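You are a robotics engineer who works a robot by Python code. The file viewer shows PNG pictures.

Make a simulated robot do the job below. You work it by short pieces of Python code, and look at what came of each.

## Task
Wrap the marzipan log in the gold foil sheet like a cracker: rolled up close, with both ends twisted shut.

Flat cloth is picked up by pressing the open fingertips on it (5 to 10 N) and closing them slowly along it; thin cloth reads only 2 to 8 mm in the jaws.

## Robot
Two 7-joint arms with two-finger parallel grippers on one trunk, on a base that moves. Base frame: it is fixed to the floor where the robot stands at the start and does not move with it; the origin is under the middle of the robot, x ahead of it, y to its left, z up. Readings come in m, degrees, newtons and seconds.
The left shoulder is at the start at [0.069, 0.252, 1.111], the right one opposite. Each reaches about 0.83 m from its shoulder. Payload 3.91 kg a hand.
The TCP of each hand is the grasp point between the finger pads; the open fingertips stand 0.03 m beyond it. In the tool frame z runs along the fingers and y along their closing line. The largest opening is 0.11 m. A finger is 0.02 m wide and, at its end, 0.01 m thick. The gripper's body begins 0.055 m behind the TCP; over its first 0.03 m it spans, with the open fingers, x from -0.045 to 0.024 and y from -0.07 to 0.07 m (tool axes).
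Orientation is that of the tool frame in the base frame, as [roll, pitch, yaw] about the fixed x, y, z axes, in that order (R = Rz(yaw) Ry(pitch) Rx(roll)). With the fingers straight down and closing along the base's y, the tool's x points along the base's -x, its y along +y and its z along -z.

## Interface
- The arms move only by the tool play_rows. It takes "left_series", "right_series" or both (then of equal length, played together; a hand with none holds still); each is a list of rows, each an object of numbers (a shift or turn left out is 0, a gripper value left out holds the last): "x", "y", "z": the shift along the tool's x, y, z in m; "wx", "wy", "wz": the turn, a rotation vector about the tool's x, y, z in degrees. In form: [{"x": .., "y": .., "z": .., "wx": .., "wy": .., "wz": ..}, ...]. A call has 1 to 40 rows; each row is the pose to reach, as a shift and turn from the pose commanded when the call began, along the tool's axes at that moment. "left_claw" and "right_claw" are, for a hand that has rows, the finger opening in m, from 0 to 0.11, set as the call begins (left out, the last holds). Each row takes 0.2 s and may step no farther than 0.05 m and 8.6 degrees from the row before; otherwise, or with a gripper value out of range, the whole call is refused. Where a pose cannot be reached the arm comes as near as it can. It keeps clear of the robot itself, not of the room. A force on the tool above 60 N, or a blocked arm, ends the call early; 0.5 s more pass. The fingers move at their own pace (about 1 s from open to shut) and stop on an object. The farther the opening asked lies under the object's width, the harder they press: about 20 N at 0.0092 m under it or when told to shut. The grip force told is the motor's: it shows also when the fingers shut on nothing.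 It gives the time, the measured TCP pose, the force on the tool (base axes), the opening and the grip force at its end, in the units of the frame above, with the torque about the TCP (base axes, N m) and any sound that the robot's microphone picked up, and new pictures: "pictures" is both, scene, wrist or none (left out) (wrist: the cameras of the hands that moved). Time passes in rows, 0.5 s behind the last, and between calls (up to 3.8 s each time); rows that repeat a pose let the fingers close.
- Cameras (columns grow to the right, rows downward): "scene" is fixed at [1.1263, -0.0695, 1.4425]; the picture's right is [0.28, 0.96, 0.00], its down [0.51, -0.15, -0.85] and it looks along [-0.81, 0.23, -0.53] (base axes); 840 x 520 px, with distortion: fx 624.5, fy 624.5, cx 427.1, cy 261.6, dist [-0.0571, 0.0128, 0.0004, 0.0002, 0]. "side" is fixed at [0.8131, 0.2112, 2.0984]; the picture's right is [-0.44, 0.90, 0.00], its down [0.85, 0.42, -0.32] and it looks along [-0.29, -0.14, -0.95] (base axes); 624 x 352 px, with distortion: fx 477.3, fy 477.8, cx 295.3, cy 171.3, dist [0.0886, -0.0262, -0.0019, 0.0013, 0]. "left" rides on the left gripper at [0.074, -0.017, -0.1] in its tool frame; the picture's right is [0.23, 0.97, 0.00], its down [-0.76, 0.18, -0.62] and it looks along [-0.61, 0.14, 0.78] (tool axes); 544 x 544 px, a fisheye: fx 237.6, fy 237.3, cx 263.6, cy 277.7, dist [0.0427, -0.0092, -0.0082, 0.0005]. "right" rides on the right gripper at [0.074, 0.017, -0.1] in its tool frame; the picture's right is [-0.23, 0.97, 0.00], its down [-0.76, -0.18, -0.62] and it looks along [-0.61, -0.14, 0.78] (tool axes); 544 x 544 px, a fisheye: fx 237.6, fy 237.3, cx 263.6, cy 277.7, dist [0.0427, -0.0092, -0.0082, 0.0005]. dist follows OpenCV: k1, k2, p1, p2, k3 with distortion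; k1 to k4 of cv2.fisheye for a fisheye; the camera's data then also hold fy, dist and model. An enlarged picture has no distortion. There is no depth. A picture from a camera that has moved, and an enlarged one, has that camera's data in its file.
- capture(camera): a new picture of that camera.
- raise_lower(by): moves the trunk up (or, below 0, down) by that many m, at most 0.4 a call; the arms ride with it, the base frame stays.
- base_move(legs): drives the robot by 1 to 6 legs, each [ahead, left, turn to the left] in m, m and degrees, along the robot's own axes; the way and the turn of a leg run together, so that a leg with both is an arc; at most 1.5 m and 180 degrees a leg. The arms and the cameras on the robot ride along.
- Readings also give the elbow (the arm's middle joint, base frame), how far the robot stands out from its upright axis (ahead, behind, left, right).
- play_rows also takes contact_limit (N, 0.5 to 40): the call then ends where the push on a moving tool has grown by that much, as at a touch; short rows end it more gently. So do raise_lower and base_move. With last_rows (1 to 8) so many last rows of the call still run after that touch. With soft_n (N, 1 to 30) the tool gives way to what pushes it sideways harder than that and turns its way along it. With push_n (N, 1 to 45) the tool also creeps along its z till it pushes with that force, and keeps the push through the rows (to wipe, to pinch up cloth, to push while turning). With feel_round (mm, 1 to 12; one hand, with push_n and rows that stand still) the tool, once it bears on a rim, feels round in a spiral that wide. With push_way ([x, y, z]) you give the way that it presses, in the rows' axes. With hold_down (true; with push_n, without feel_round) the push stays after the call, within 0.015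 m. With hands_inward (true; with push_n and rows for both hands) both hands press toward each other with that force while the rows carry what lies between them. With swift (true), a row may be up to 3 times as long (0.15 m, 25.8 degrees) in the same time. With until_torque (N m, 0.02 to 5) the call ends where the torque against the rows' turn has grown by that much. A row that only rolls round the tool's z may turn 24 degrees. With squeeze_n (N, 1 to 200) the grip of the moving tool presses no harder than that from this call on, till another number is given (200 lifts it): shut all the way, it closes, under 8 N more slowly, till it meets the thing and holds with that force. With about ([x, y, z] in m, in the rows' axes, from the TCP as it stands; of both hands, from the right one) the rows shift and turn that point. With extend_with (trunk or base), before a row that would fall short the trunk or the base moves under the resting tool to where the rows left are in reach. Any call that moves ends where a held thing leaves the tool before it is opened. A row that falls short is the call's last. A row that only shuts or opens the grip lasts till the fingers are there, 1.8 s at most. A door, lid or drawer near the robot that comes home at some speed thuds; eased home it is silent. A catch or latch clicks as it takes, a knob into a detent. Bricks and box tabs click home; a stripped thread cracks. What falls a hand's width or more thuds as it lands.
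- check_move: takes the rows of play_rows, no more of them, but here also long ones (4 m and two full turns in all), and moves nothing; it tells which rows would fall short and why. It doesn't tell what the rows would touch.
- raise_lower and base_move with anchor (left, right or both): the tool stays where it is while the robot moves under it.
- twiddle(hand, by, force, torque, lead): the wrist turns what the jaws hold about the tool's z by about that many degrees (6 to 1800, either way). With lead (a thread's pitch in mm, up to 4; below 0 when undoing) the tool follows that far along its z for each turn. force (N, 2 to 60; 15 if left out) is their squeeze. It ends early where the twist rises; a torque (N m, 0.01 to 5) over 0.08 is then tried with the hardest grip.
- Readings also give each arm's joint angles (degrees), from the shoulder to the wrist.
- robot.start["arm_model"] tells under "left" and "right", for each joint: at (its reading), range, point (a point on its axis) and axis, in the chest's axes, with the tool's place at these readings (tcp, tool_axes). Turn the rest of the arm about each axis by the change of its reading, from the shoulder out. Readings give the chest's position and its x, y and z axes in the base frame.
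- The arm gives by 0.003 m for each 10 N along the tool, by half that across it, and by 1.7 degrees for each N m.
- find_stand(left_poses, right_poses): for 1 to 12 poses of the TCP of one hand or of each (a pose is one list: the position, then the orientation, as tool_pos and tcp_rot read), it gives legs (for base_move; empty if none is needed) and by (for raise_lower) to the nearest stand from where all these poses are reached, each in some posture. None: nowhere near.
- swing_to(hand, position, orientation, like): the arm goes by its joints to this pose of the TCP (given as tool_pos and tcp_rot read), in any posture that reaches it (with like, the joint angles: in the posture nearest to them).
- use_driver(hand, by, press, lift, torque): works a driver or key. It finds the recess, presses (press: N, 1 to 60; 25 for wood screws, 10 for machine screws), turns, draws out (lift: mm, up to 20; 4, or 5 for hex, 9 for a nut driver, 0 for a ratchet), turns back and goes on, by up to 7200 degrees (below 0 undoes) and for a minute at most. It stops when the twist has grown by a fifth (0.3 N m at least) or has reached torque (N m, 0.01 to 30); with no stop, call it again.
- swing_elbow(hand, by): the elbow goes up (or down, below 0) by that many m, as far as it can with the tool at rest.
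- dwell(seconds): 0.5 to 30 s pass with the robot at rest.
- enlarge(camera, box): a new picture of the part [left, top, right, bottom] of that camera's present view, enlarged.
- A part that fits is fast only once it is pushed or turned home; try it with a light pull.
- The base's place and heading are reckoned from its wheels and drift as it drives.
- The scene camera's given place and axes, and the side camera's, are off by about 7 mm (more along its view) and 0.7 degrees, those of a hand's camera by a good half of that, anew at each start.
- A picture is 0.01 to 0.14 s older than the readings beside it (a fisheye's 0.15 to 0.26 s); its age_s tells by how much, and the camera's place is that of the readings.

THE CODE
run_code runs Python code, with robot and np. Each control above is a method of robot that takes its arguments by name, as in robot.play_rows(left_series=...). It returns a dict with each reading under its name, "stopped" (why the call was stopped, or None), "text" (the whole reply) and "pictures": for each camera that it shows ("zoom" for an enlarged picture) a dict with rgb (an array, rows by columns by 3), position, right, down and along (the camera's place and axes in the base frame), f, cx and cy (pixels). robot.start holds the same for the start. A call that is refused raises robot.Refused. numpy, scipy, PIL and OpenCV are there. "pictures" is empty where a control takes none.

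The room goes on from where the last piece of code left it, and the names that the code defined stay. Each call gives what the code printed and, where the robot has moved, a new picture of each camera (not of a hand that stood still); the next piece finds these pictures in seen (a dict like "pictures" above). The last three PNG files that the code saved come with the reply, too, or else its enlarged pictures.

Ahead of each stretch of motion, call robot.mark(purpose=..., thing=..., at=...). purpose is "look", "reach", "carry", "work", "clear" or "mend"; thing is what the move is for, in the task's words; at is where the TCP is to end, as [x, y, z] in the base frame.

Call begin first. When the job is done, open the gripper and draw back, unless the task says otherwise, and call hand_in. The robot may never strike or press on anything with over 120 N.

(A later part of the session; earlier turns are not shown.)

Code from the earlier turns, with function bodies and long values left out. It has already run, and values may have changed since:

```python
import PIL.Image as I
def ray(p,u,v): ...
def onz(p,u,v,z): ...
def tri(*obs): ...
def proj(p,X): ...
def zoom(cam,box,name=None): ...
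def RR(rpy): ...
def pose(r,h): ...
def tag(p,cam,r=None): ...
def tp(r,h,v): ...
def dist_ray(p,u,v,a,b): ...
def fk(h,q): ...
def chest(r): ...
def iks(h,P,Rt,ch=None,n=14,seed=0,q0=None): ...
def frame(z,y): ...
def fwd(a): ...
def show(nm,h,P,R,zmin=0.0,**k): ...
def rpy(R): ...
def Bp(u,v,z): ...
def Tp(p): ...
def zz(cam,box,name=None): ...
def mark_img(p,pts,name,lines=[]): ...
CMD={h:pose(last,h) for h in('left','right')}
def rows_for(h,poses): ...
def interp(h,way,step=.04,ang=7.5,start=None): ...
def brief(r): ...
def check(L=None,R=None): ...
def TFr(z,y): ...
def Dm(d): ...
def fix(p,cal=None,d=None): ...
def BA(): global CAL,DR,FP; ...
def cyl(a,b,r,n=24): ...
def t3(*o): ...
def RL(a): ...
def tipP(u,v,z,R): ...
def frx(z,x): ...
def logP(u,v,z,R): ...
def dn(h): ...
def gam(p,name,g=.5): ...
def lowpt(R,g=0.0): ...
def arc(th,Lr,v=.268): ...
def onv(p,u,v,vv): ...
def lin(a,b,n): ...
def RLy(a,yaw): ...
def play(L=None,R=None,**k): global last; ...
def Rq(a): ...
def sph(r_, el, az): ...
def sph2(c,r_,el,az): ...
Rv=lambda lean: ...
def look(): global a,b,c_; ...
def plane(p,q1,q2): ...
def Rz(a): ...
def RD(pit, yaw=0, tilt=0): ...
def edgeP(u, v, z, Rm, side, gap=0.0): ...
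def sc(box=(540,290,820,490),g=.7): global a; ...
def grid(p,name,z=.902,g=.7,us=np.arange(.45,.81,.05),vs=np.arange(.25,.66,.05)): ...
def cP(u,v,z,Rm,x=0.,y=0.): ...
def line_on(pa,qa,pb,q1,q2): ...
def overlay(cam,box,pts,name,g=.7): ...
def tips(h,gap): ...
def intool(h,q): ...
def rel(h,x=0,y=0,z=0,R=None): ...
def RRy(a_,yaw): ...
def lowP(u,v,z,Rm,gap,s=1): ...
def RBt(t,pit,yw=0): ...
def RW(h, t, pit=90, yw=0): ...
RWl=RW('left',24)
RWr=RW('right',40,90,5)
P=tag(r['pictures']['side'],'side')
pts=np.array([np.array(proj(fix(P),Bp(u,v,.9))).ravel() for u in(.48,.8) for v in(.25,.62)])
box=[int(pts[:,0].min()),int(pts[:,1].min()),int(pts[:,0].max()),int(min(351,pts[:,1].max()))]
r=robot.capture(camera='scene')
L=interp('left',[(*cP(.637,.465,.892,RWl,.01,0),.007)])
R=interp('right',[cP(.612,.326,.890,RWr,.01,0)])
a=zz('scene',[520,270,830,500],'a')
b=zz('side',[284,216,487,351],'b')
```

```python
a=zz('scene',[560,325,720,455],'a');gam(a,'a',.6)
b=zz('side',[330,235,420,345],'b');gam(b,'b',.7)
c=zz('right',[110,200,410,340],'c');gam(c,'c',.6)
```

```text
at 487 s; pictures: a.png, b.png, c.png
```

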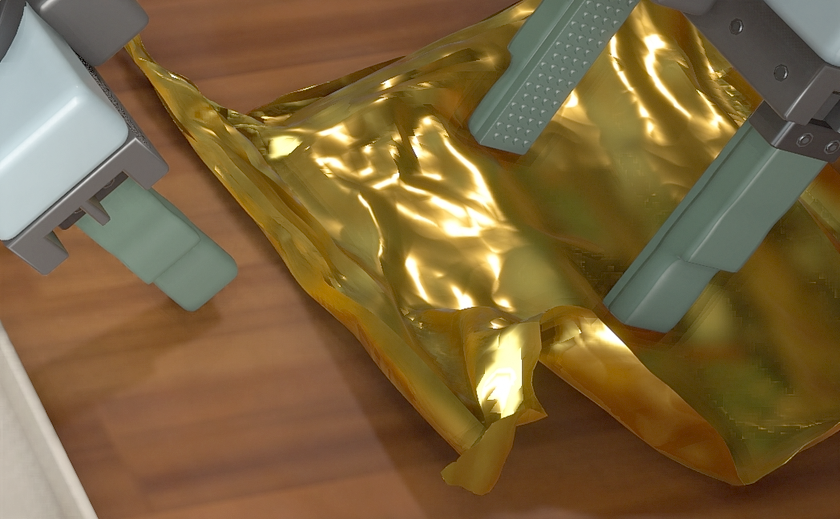

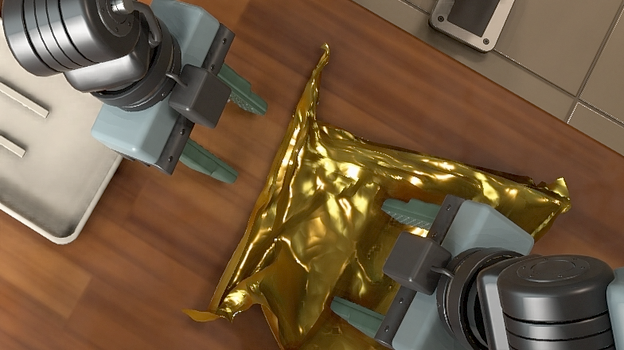

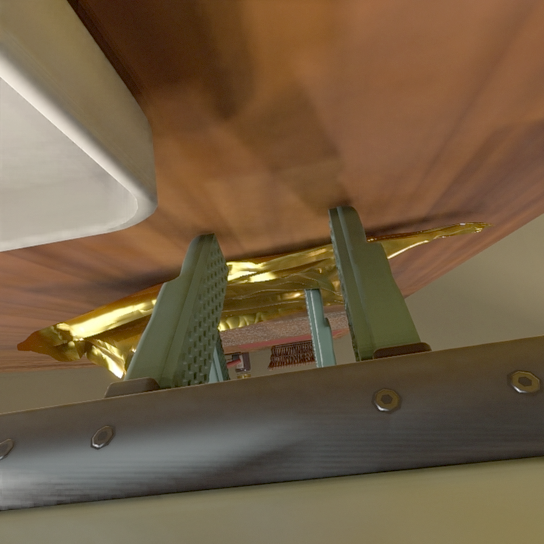

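```python
RWr=RW('right',6,90,0)
robot.mark(purpose='reach',thing='gold foil sheet (inside its right hem)',at=list(cP(.637,.402,.895,RWr,.01,0)[0]))
R0=CMD['right'][1]
R=interp('right',[(*cP(.615,.33,.925,R0,.01,0),.02),cP(.63,.375,.94,RW('right',15,90,0),.01,0),(*cP(.637,.398,.925,RWr,.01,0),.02),(*cP(.637,.398,.895,RWr,.01,0),.008)])
print(robot.check_move(right_series=rows_for('right',R))['text'][:300])
L=[cP(.637,.465,.887,RWl,.01,0)]
L=interp('left',L,step=.002)
play(L,R,right_claw=.06)
a=zz('scene',[540,290,820,480],'a');gam(a,'a',.7)
b=zz('side',[330,235,440,345],'b');gam(b,'b',.7)
```

```text
every row is in reach
t 489.2 stopped None
left uvz [0.6375 0.4666 0.9325] z [ 0.   -0.42 -0.91] y [ 1. -0.  0.] F [-2.4 -2.5 19.6] M [-0.14  0.32  0.03] gap 0.0703 0.0 q [99.6, 17.4, -112.3, 73.2, 113.5, -48.4, -45.1]
right uvz [0.6364 0.4047 0.9322] z [-0.    0.11 -0.99] y [-1. -0.  0.] F [-3.   0.2  9.3] M [-0.06  0.16 -0.05] gap 0.06 0.1 q [82.5, 11.7, -80.2, 68.8, -106.0, 83.3, 145.3]
  > left joints allow a turn about the tool's z of: [130.0, -160.0]
  > right joints allow a turn about the tool's z of: [30.0, -310.0]
at 489 s; pictures: scene, right, side, a.png, b.png
```

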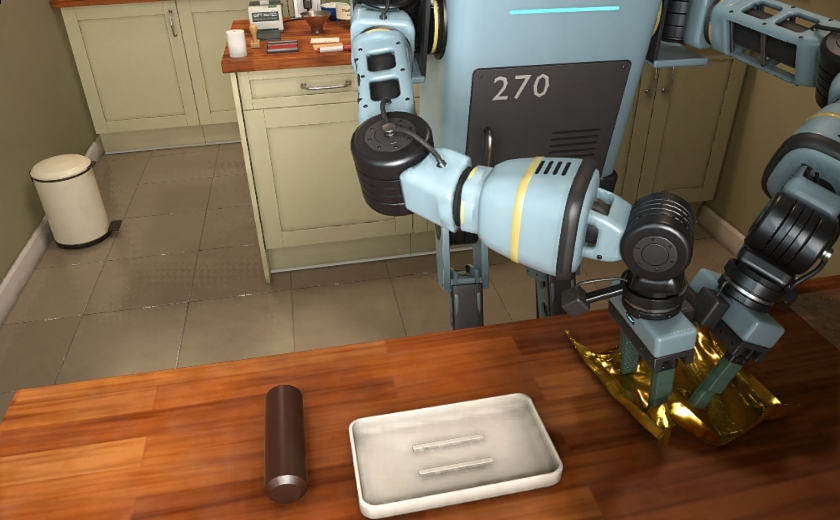

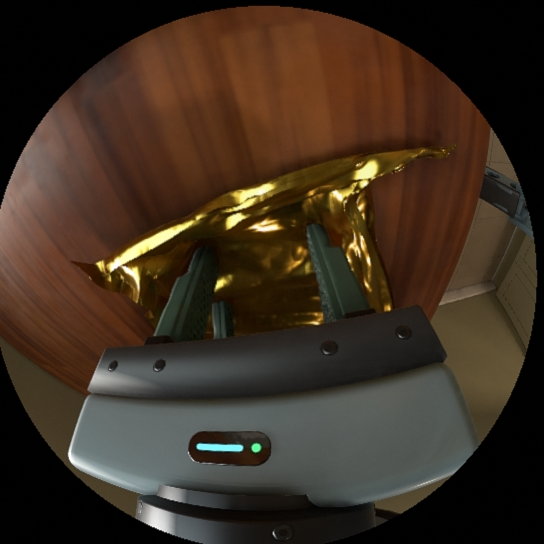

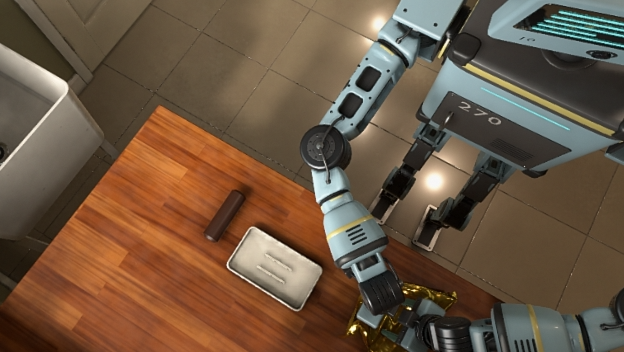

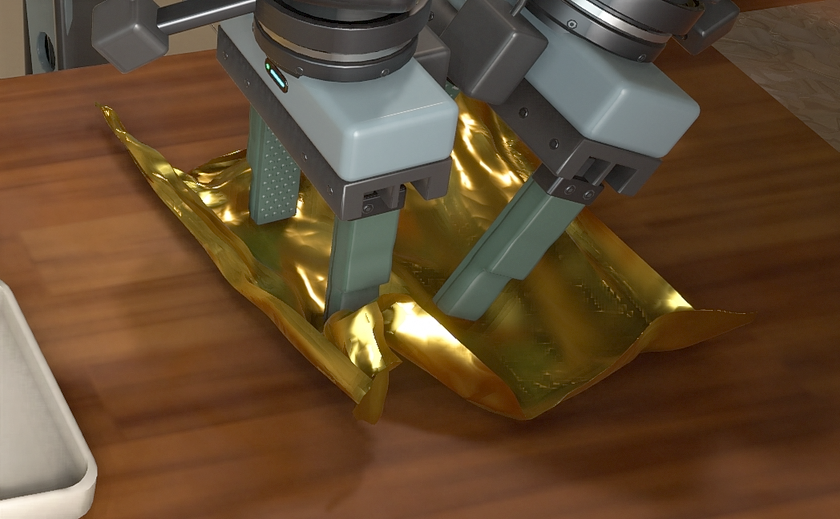

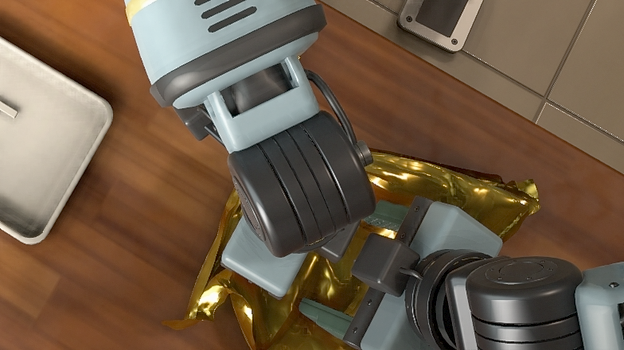

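```python
robot.mark(purpose='work',thing='gold foil sheet (smooth its right hem out)',at=list(cP(.637,.345,.894,RWr,.01,0)[0]))
R=interp('right',[(*cP(.637,.345,.894,RWr,.01,0),.007)])
play(None,R)
a=zz('scene',[540,290,820,480],'a');gam(a,'a',.7)
b=zz('side',[330,235,440,345],'b');gam(b,'b',.7)
```

```text
t 491.3 stopped None
left uvz [0.6373 0.4647 0.9308] z [ 0.01 -0.42 -0.91] y [1. 0. 0.] F [ 0.6 -6.  21.3] M [-0.26  0.25  0.17] gap 0.0699 0.0 q [99.5, 17.4, -112.2, 73.2, 113.5, -48.0, -44.9]
right uvz [0.6358 0.3589 0.932 ] z [ 0.    0.13 -0.99] y [-1.   -0.01 -0.  ] F [-0.  12.7 10. ] M [ 0.34  0.14 -0.18] gap 0.0593 0.1 q [81.7, 19.2, -79.1, 74.5, -104.9, 82.8, 143.2]
  > right joints allow a turn about the tool's z of: [30.0, -310.0]
at 491 s; pictures: scene, right, side, a.png, b.png
```

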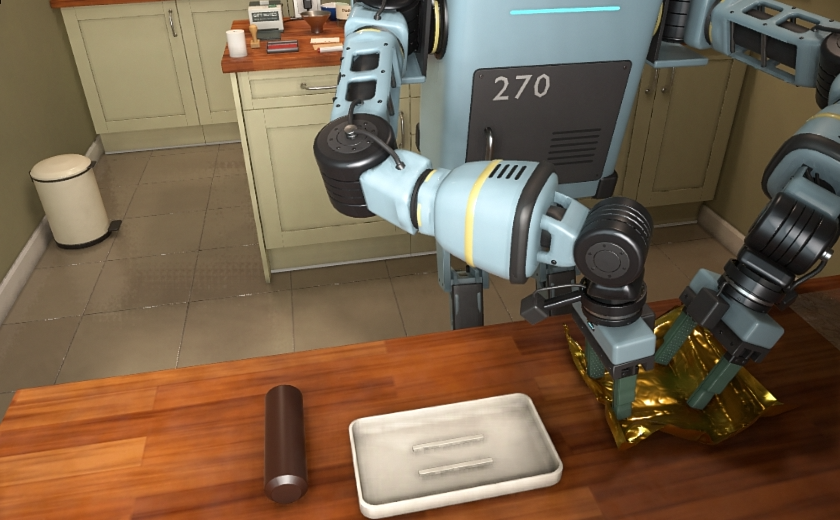

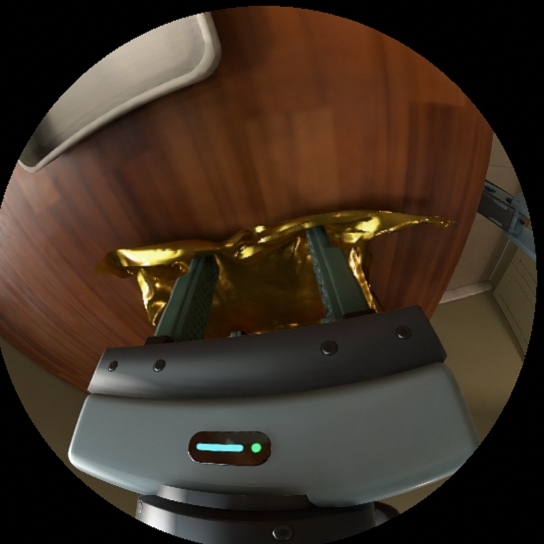

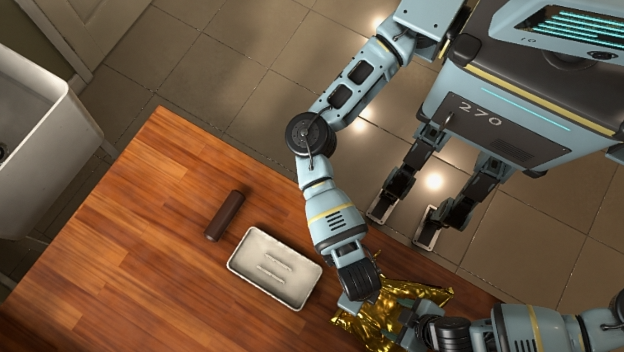

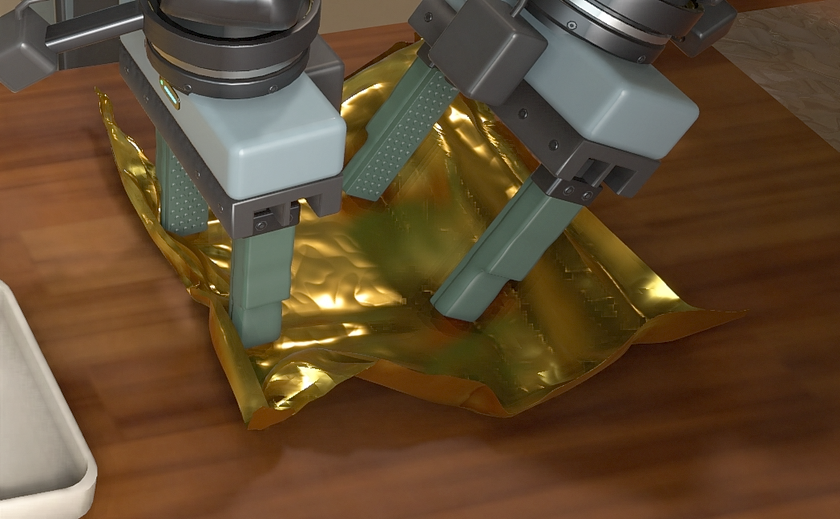

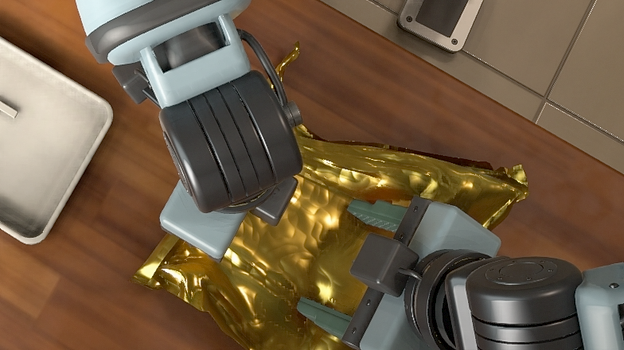

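```python
robot.mark(purpose='work',thing='gold foil sheet (smooth its right hem out)',at=list(cP(.637,.315,.894,RWr,.01,0)[0]))
R=interp('right',[(*cP(.637,.315,.894,RWr,.01,0),.006)])
L=interp('left',[cP(.637,.466,.884,RWl,.01,0)])
play(L,R)
a=zz('scene',[540,290,820,480],'a');gam(a,'a',.7)
b=zz('side',[330,235,440,345],'b');gam(b,'b',.7)
```

```text
t 492.7 stopped None
left uvz [0.638  0.462  0.9321] z [ 0.   -0.44 -0.9 ] y [1. 0. 0.] F [  0.  -11.8  23.8] M [-0.5   0.24  0.16] gap 0.0698 0.0 q [99.2, 17.4, -111.8, 73.3, 113.7, -47.6, -45.1]
right uvz [0.6363 0.3262 0.932 ] z [-0.    0.13 -0.99] y [-1.   -0.01 -0.  ] F [-1.  10.4 10.6] M [ 0.25  0.15 -0.03] gap 0.0593 0.0 q [81.3, 23.5, -78.6, 76.9, -104.2, 82.9, 141.0]
  > left joints allow a turn about the tool's z of: [130.0, -240.0]
  > right joints allow a turn about the tool's z of: [30.0, -310.0]
at 494 s; pictures: scene, right, side, a.png, b.png
```

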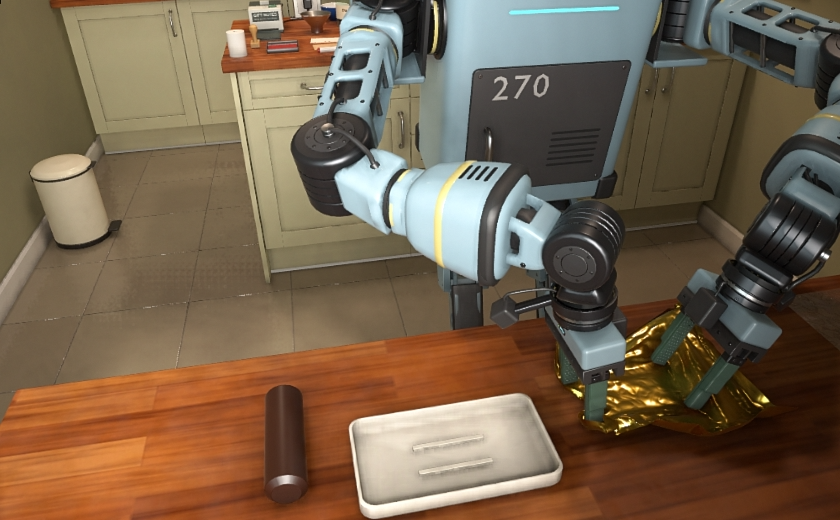

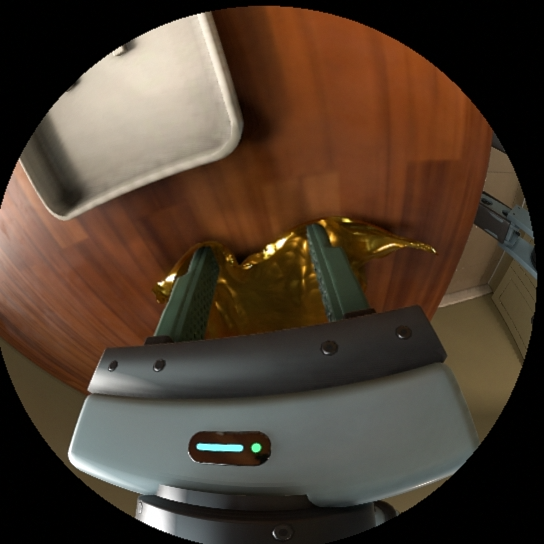

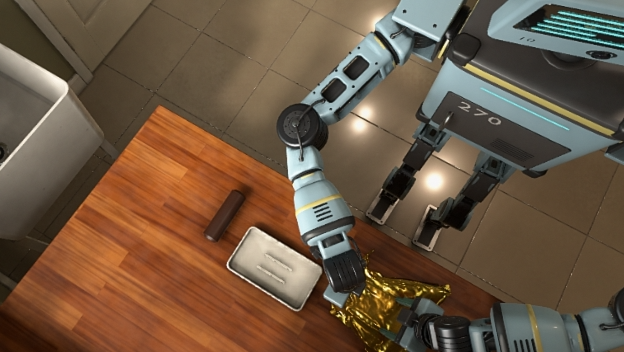

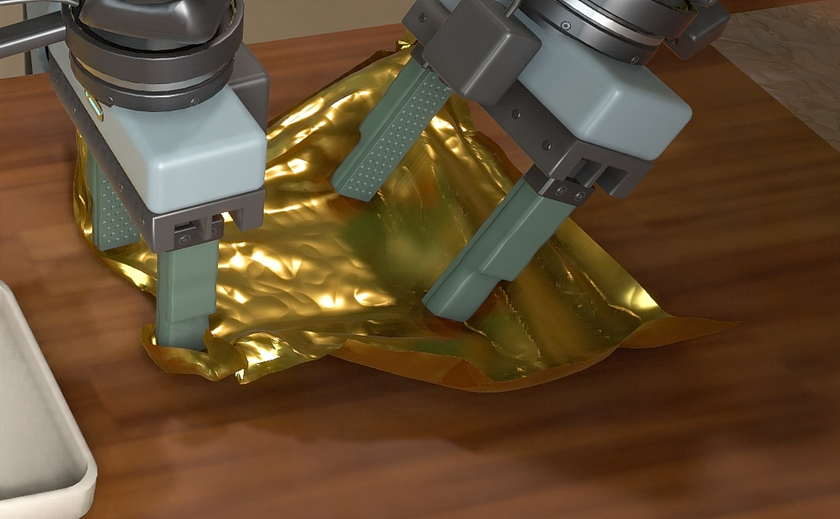

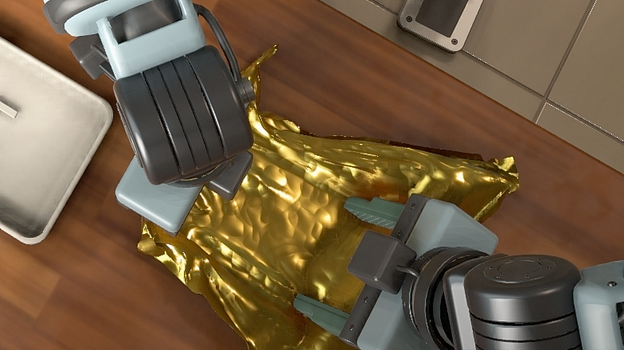

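```python
robot.mark(purpose='work',thing='gold foil sheet (smooth its right hem out)',at=list(cP(.637,.292,.894,RWr,.01,0)[0]))
R=interp('right',[(*cP(.637,.292,.894,RWr,.01,0),.005)])
play(None,R)
a=zz('scene',[540,290,820,480],'a');gam(a,'a',.7)
b=zz('side',[330,235,440,345],'b');gam(b,'b',.7)
```

```text
t 495.5 stopped None
left uvz [0.6377 0.4618 0.931 ] z [ 0.   -0.43 -0.9 ] y [ 1. -0.  0.] F [-0.3 -9.9 24.5] M [-0.42  0.27  0.12] gap 0.0697 0.1 q [99.3, 17.5, -111.8, 73.3, 113.6, -47.8, -45.2]
right uvz [0.6378 0.302  0.9318] z [-0.    0.12 -0.99] y [-1. -0.  0.] F [ 1.4  8.5 10.9] M [ 0.19  0.32 -0.24] gap 0.0596 0.0 q [81.1, 26.5, -78.2, 78.1, -103.8, 83.0, 139.6]
  > right joints allow a turn about the tool's z of: [30.0, -310.0]
at 496 s; pictures: scene, right, side, a.png, b.png
```

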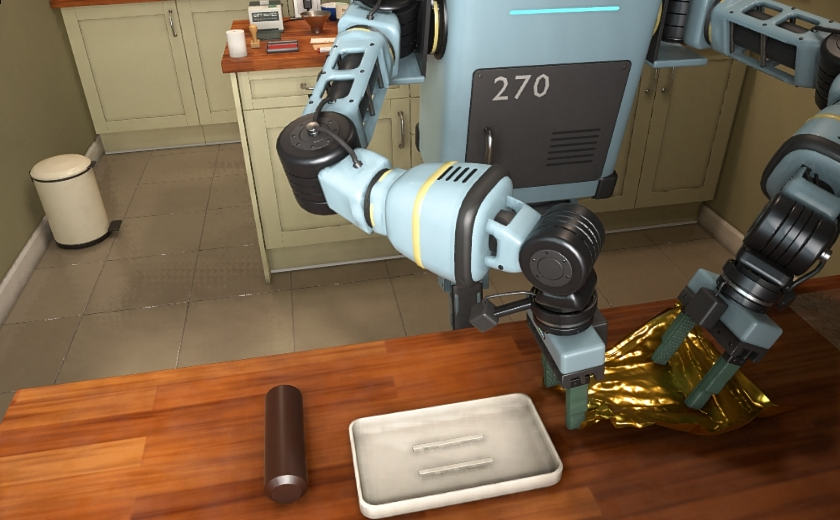

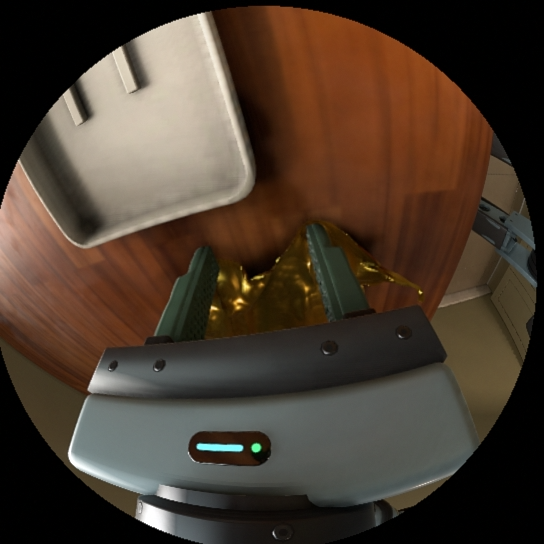

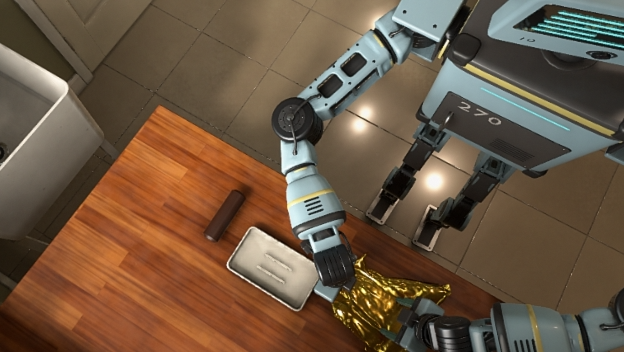

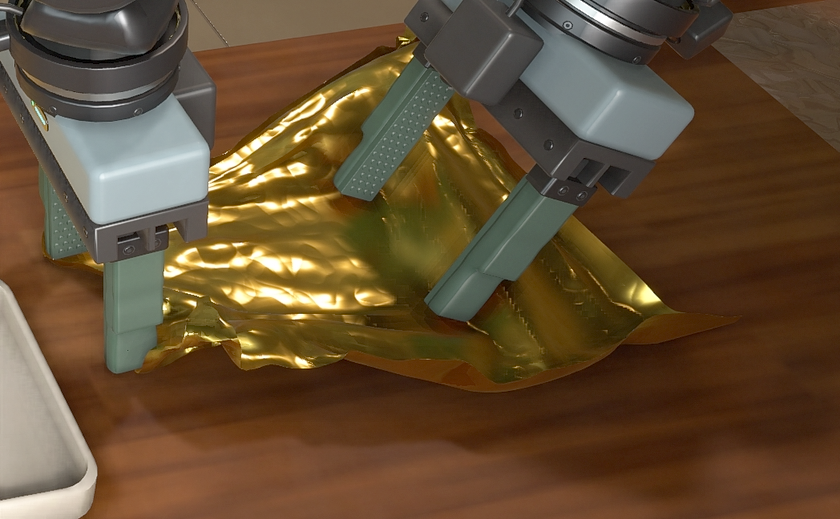

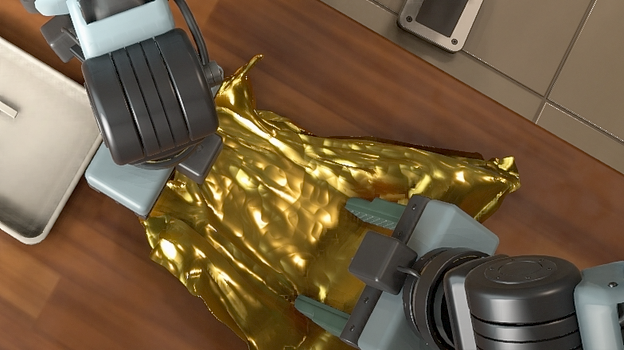

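```python
Rg=RD(90,-45)
robot.mark(purpose='clear',thing='gold foil sheet',at=list(Bp(.63,.14,1.03)))
R=interp('right',[(*cP(.637,.285,.93,RWr,.01,0),.02),(Bp(.635,.23,1.01),RD(90,-75)),(Bp(.63,.14,1.03),Rg)])
print(robot.check_move(right_series=rows_for('right',R))['text'][:300])
L=interp('left',[cP(.637,.463,.895,RWl,.01,0)])
play(L,R,right_claw=.07)
a=zz('scene',[540,290,820,480],'a');grid(a,'a')
b=zz('side',[310,235,440,351],'b');grid(b,'b')
c=zz('scene',[560,345,700,455],'c');gam(c,'c',.65)
```

```text
every row is in reach
t 498.4 stopped None
left uvz [0.6371 0.466  0.9338] z [ 0.   -0.41 -0.91] y [ 1. -0.  0.] F [ 0.6 -0.4  7.9] M [-0.03  0.04  0.01] gap 0.0702 0.0 q [99.9, 17.4, -112.3, 73.7, 112.8, -48.5, -44.1]
right uvz [0.6299 0.1393 1.0284] z [-0.  0. -1.] y [-0.7  -0.71 -0.  ] F [-0.5  0.2  0.2] M [ 0.   -0.03 -0.06] gap 0.0695 0.2 q [91.2, 46.2, -78.1, 87.0, -97.2, 93.7, 84.5]
  > left joints allow a turn about the tool's z of: [130.0, -240.0]
  > right joints allow a turn about the tool's z of: [90.0, -250.0]
at 498 s; pictures: scene, right, side, a.png, b.png, c.png
```

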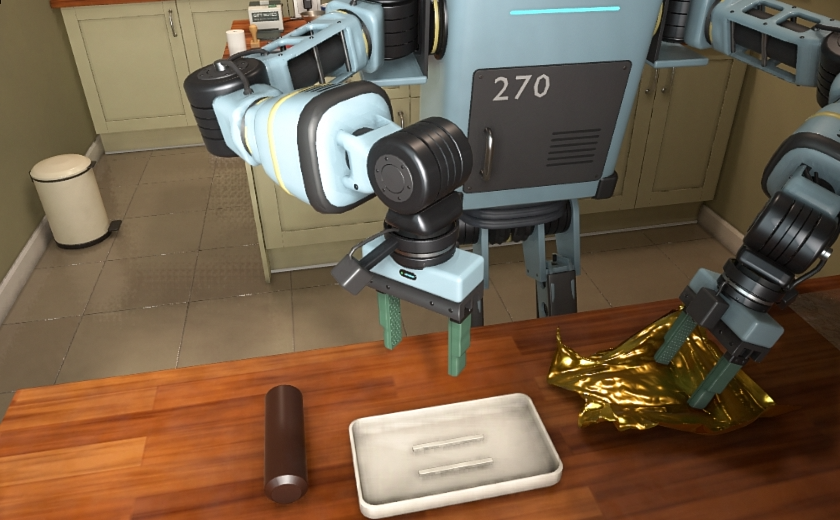

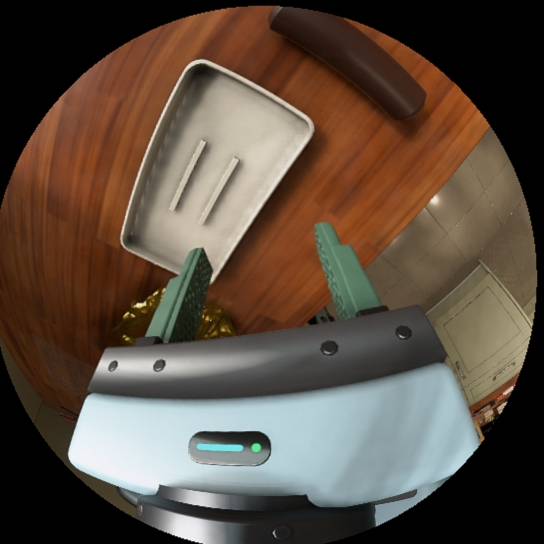

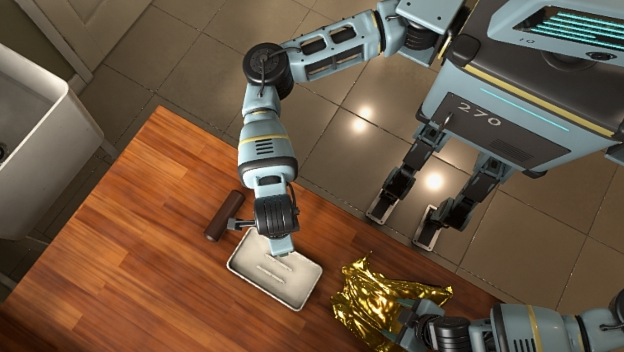

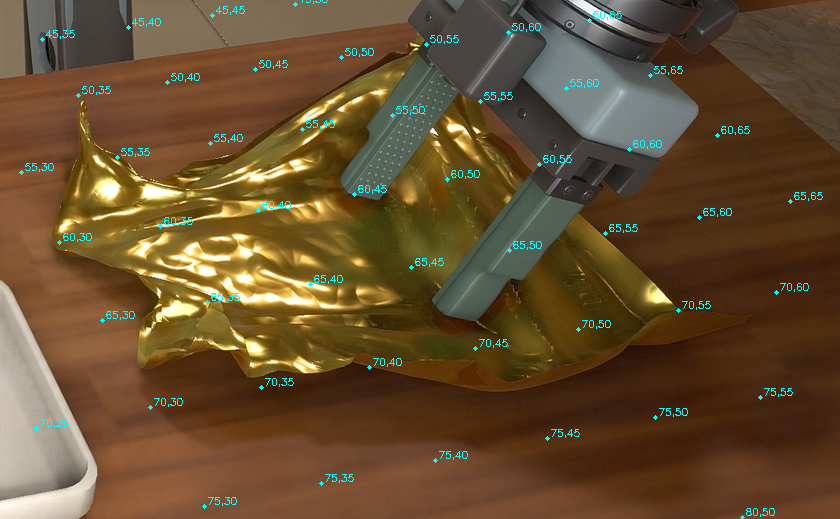

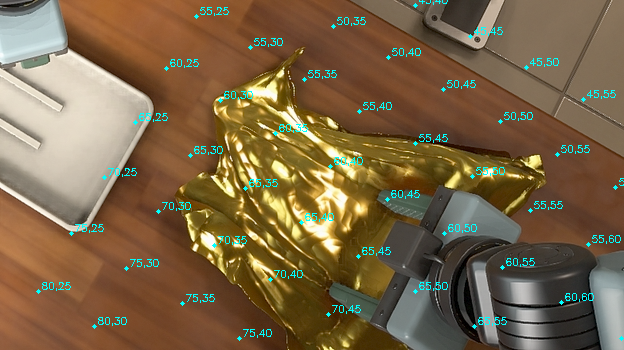

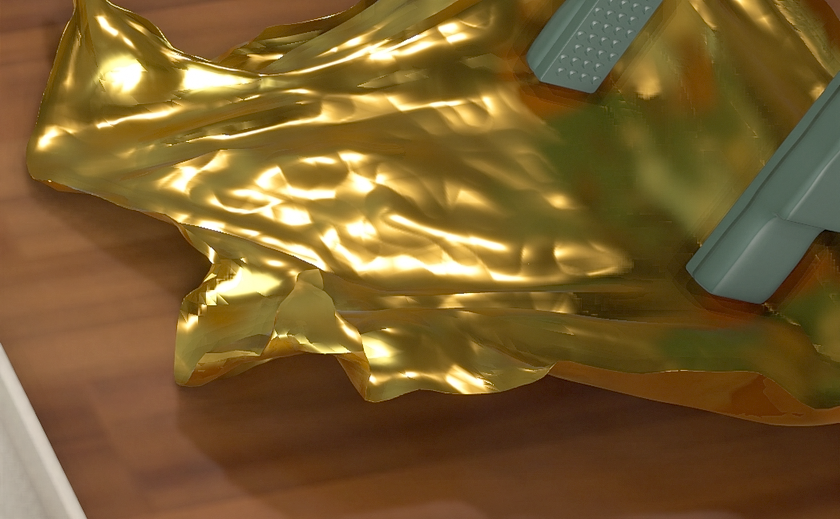

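```python
a=zz('scene',[220,370,360,515],'a');grid(a,'a',z=.921,us=np.arange(.56,.73,.02),vs=np.array([-.06,-.02,.02]))
b=zz('side',[185,175,275,255],'b');grid(b,'b',z=.921,us=np.arange(.56,.73,.02),vs=np.array([-.06,-.02,.02]))
```

```text
at 498 s; pictures: a.png, b.png
```

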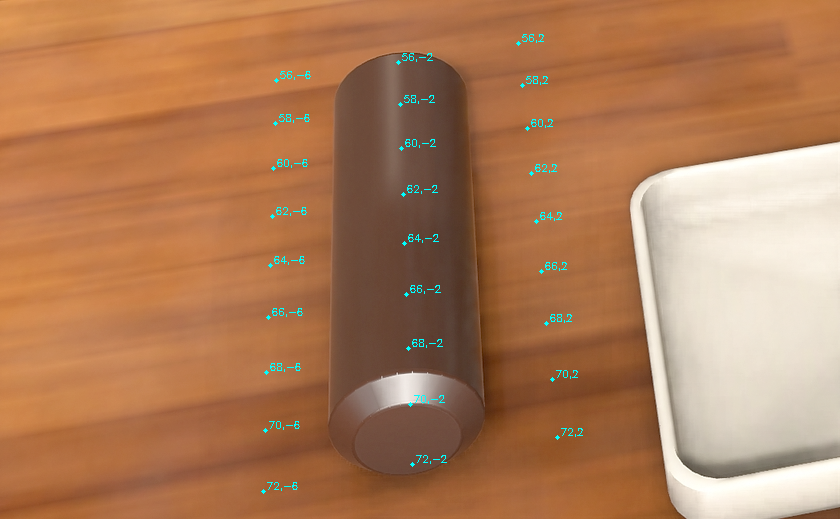

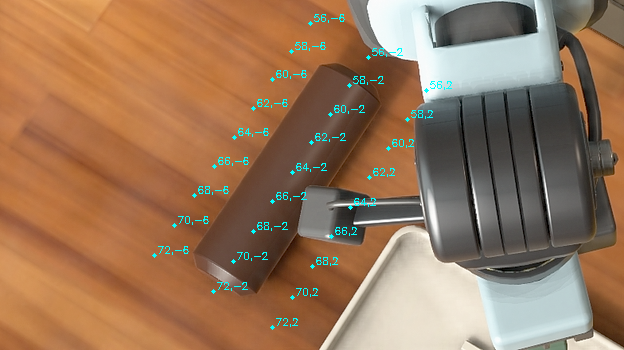

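```python
Rg=RD(90,0)
robot.mark(purpose='reach',thing='marzipan log (and turn the foil square to it)',at=list(Bp(.645,-.021,.941)))
n=20
L=[]
for i in range(1,n+1):
    s=i/n
    L.append(cP(.637+.021*s,.463+.002*s,.893,RW('left',24-21*min(1,s*1.3),90,-90*s),.01,0))
R=interp('right',[(Bp(.64,.03,1.02),RD(90,-10),.025),(Bp(.645,-.021,.99),Rg,.02),(Bp(.645,-.021,.941),Rg,.012)])
print(len(R),robot.check_move(left_series=rows_for('left',L))['text'][:300],robot.check_move(right_series=rows_for('right',R))['text'][:300])
```

```text
13 every row is in reach every row is in reach
at 498 s; pictures: scene, side
```

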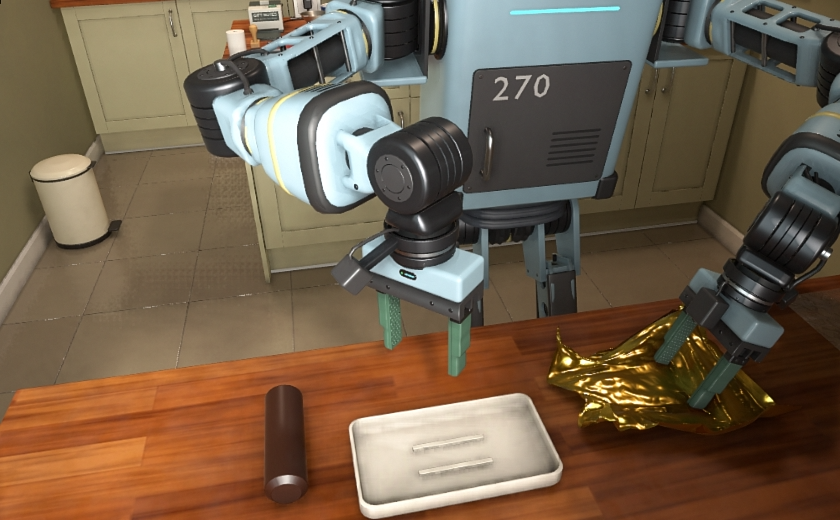

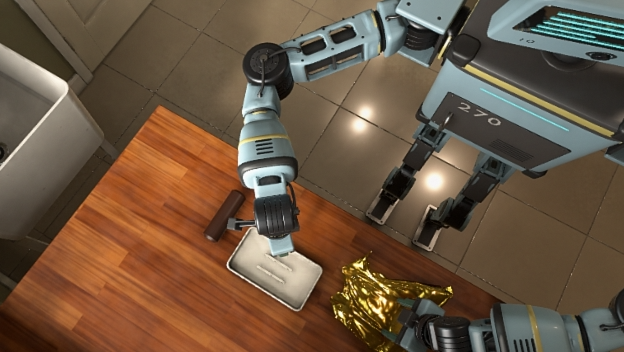

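```python
play(L,R)
a=zz('scene',[540,290,820,490],'a');grid(a,'a')
b=zz('side',[310,235,440,351],'b');grid(b,'b')
```

```text
t 502.9 stopped None
left uvz [0.6511 0.4644 0.9307] z [-0.04  0.   -1.  ] y [ 0. -1. -0.] F [-0.4 -0.2 10.9] M [ 0.03 -0.11  0.11] gap 0.0701 0.0 q [100.5, 2.8, -113.4, 57.5, 104.1, -71.0, -127.6]
right uvz [ 0.6458 -0.0203  0.9403] z [ 0.    0.01 -1.  ] y [ 0.01 -1.   -0.01] F [-0.4  0.7 -0.2] M [-0.03  0.01  0.01] gap 0.0695 0.1 q [83.7, 52.5, -79.4, 65.9, -98.3, 81.8, 12.7]
  > left joints allow a turn about the tool's z of: [40.0, -310.0]
  > right joints allow a turn about the tool's z of: [160.0, -180.0]
at 503 s; pictures: scene, right, left, side, a.png, b.png
```

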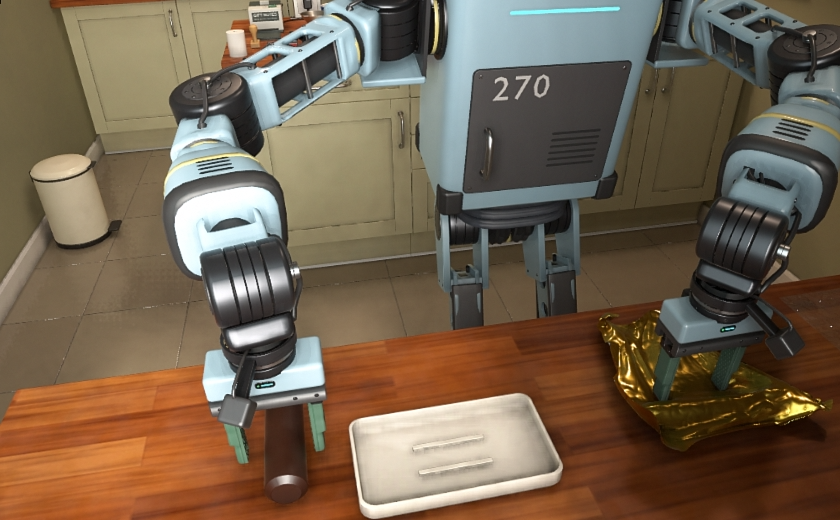

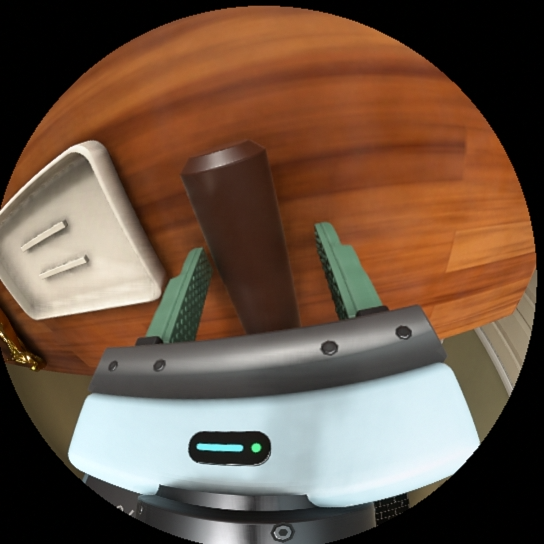

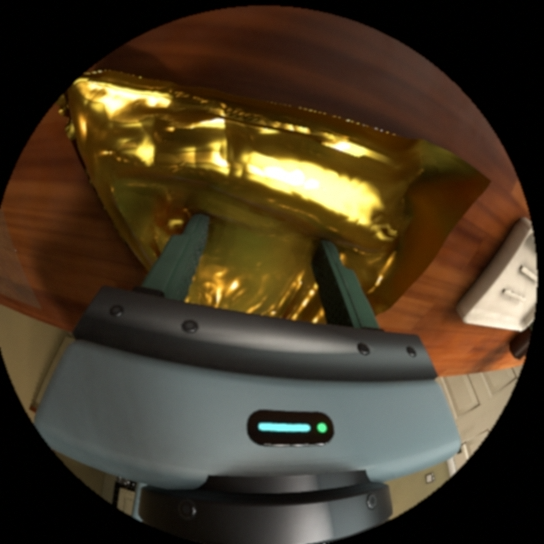

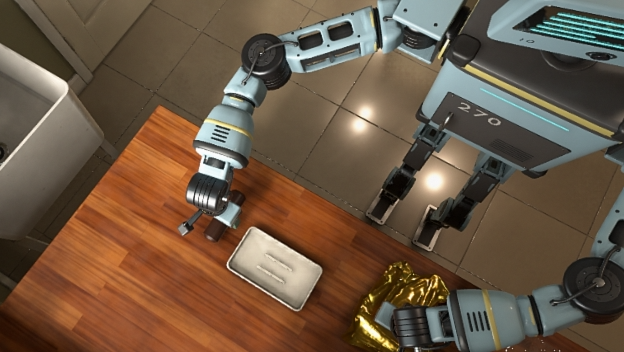

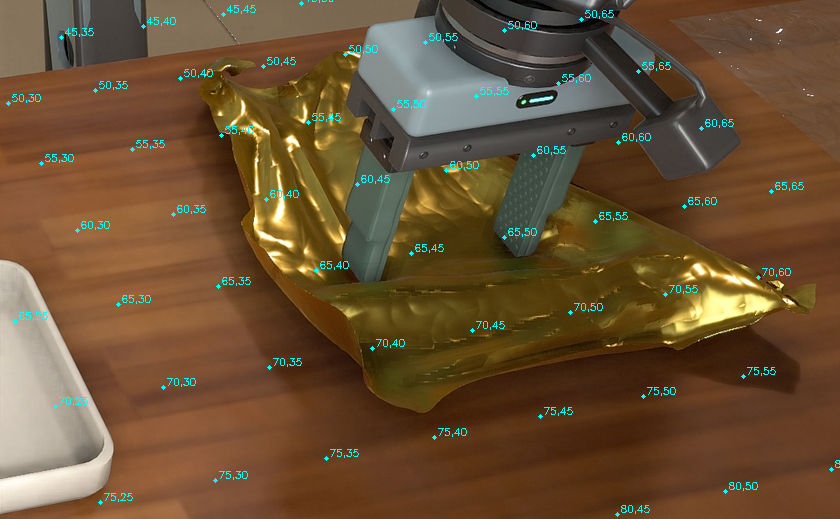

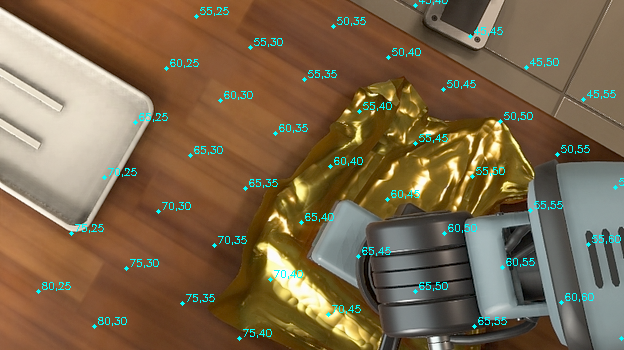

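```python
robot.mark(purpose='carry',thing='marzipan log',at=list(Bp(.635,.22,1.02)))
RWl=RW('left',36)
L=interp('left',[(*cP(.658,.467,.93,RW('left',3,90,-90),.01,0),.018),(*cP(.64,.53,.965,RW('left',18,90,-45),.01,0),.02),cP(.63,.58,.965,RWl,.01,0)],ang=6)
R=[CMD['right']]*6+interp('right',[(Bp(.645,-.021,.965),Rg,.012),(Bp(.643,.01,1.01),Rg,.025),(Bp(.635,.22,1.02),Rg,.03)])
print(len(L),len(R))
play(L,R,left_claw=.11,right_claw=0)
a=zz('scene',[540,290,830,490],'a');grid(a,'a')
b=zz('side',[310,235,440,351],'b');grid(b,'b')
```

```text
20 19
t 508.1 stopped None
left uvz [0.6309 0.591  0.9972] z [-0.   -0.59 -0.81] y [ 1. -0.  0.] F [ 0.2  0.3 -0.5] M [ 0.01 -0.01  0.02] gap 0.1099 0.1 q [103.4, 40.7, -108.8, 85.3, 126.0, -50.7, -62.6]
right uvz [0.639  0.2182 1.0192] z [-0.  0. -1.] y [ 0.01 -1.   -0.  ] F [ 0.3 -0.7 -2.4] M [-0.02 -0.04  0.02] gap 0.0398 19.5 q [91.9, 36.5, -80.8, 85.1, -98.1, 92.5, 47.6]
  > left joints allow a turn about the tool's z of: [110.0, -250.0]
  > right joints allow a turn about the tool's z of: [120.0, -220.0]
at 508 s; pictures: scene, right, left, side, a.png, b.png
```

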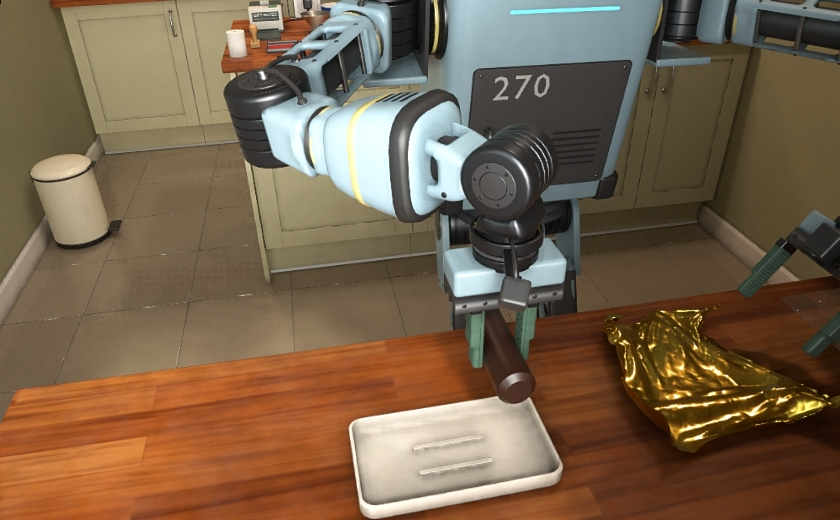

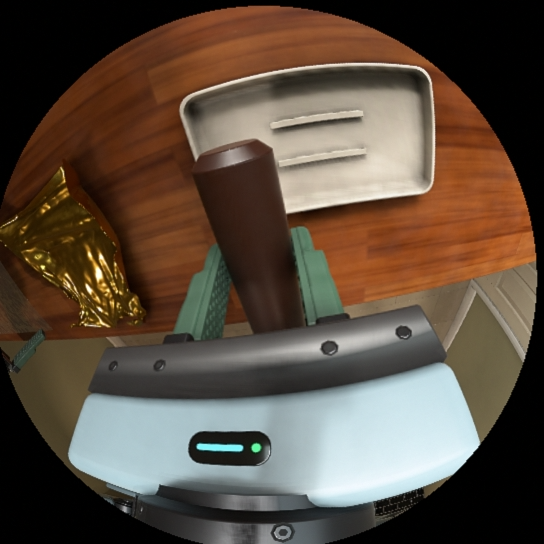

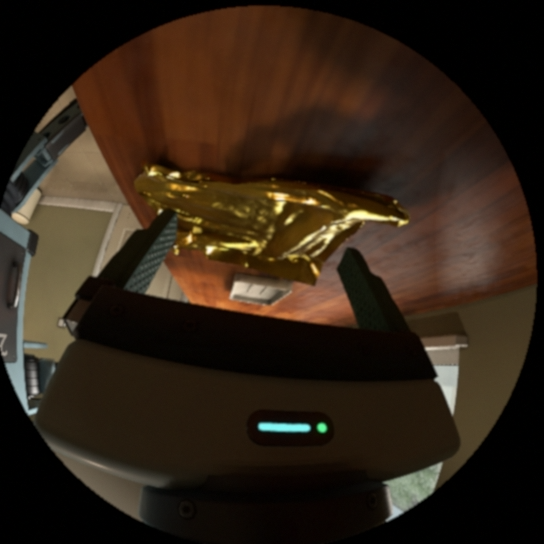

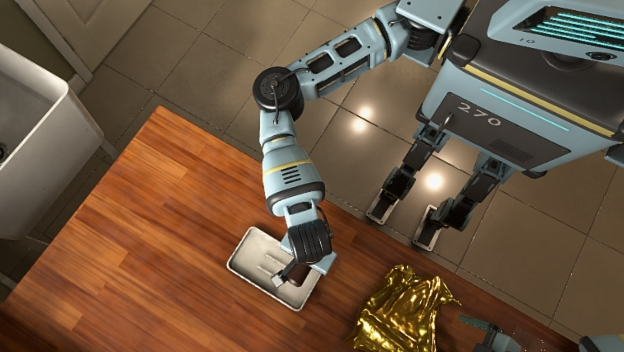

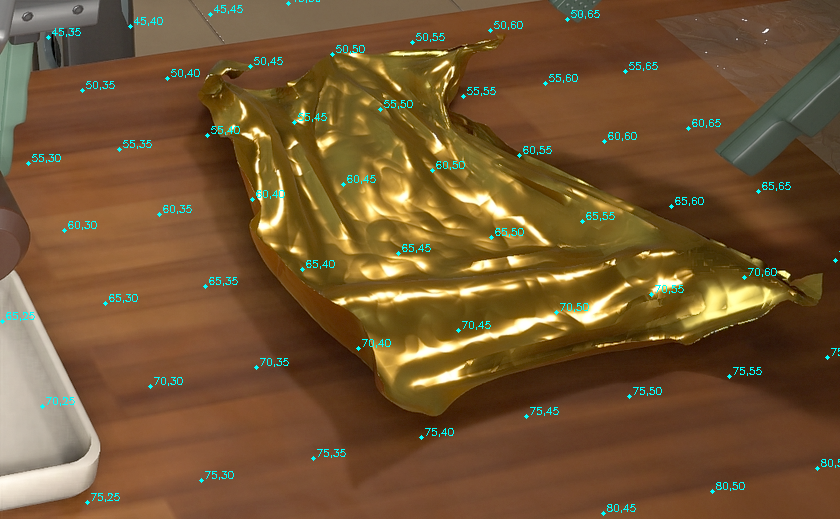

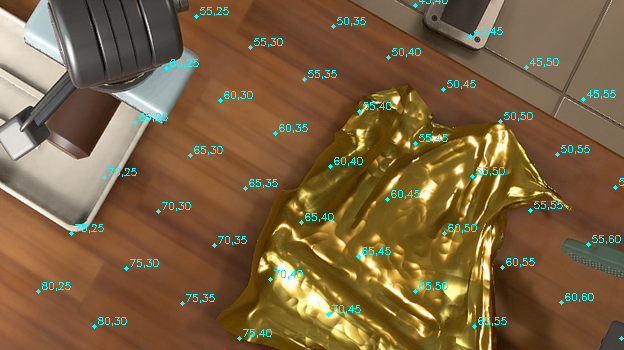

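```python
a=zz('left',[125,130,420,320],'a');gam(a,'a',.6)
b=zz('right',[0,150,170,340],'b');gam(b,'b',.6)
c=zz('scene',[590,290,840,465],'c');gam(c,'c',.6)
```

```text
at 508 s; pictures: a.png, b.png, c.png
```

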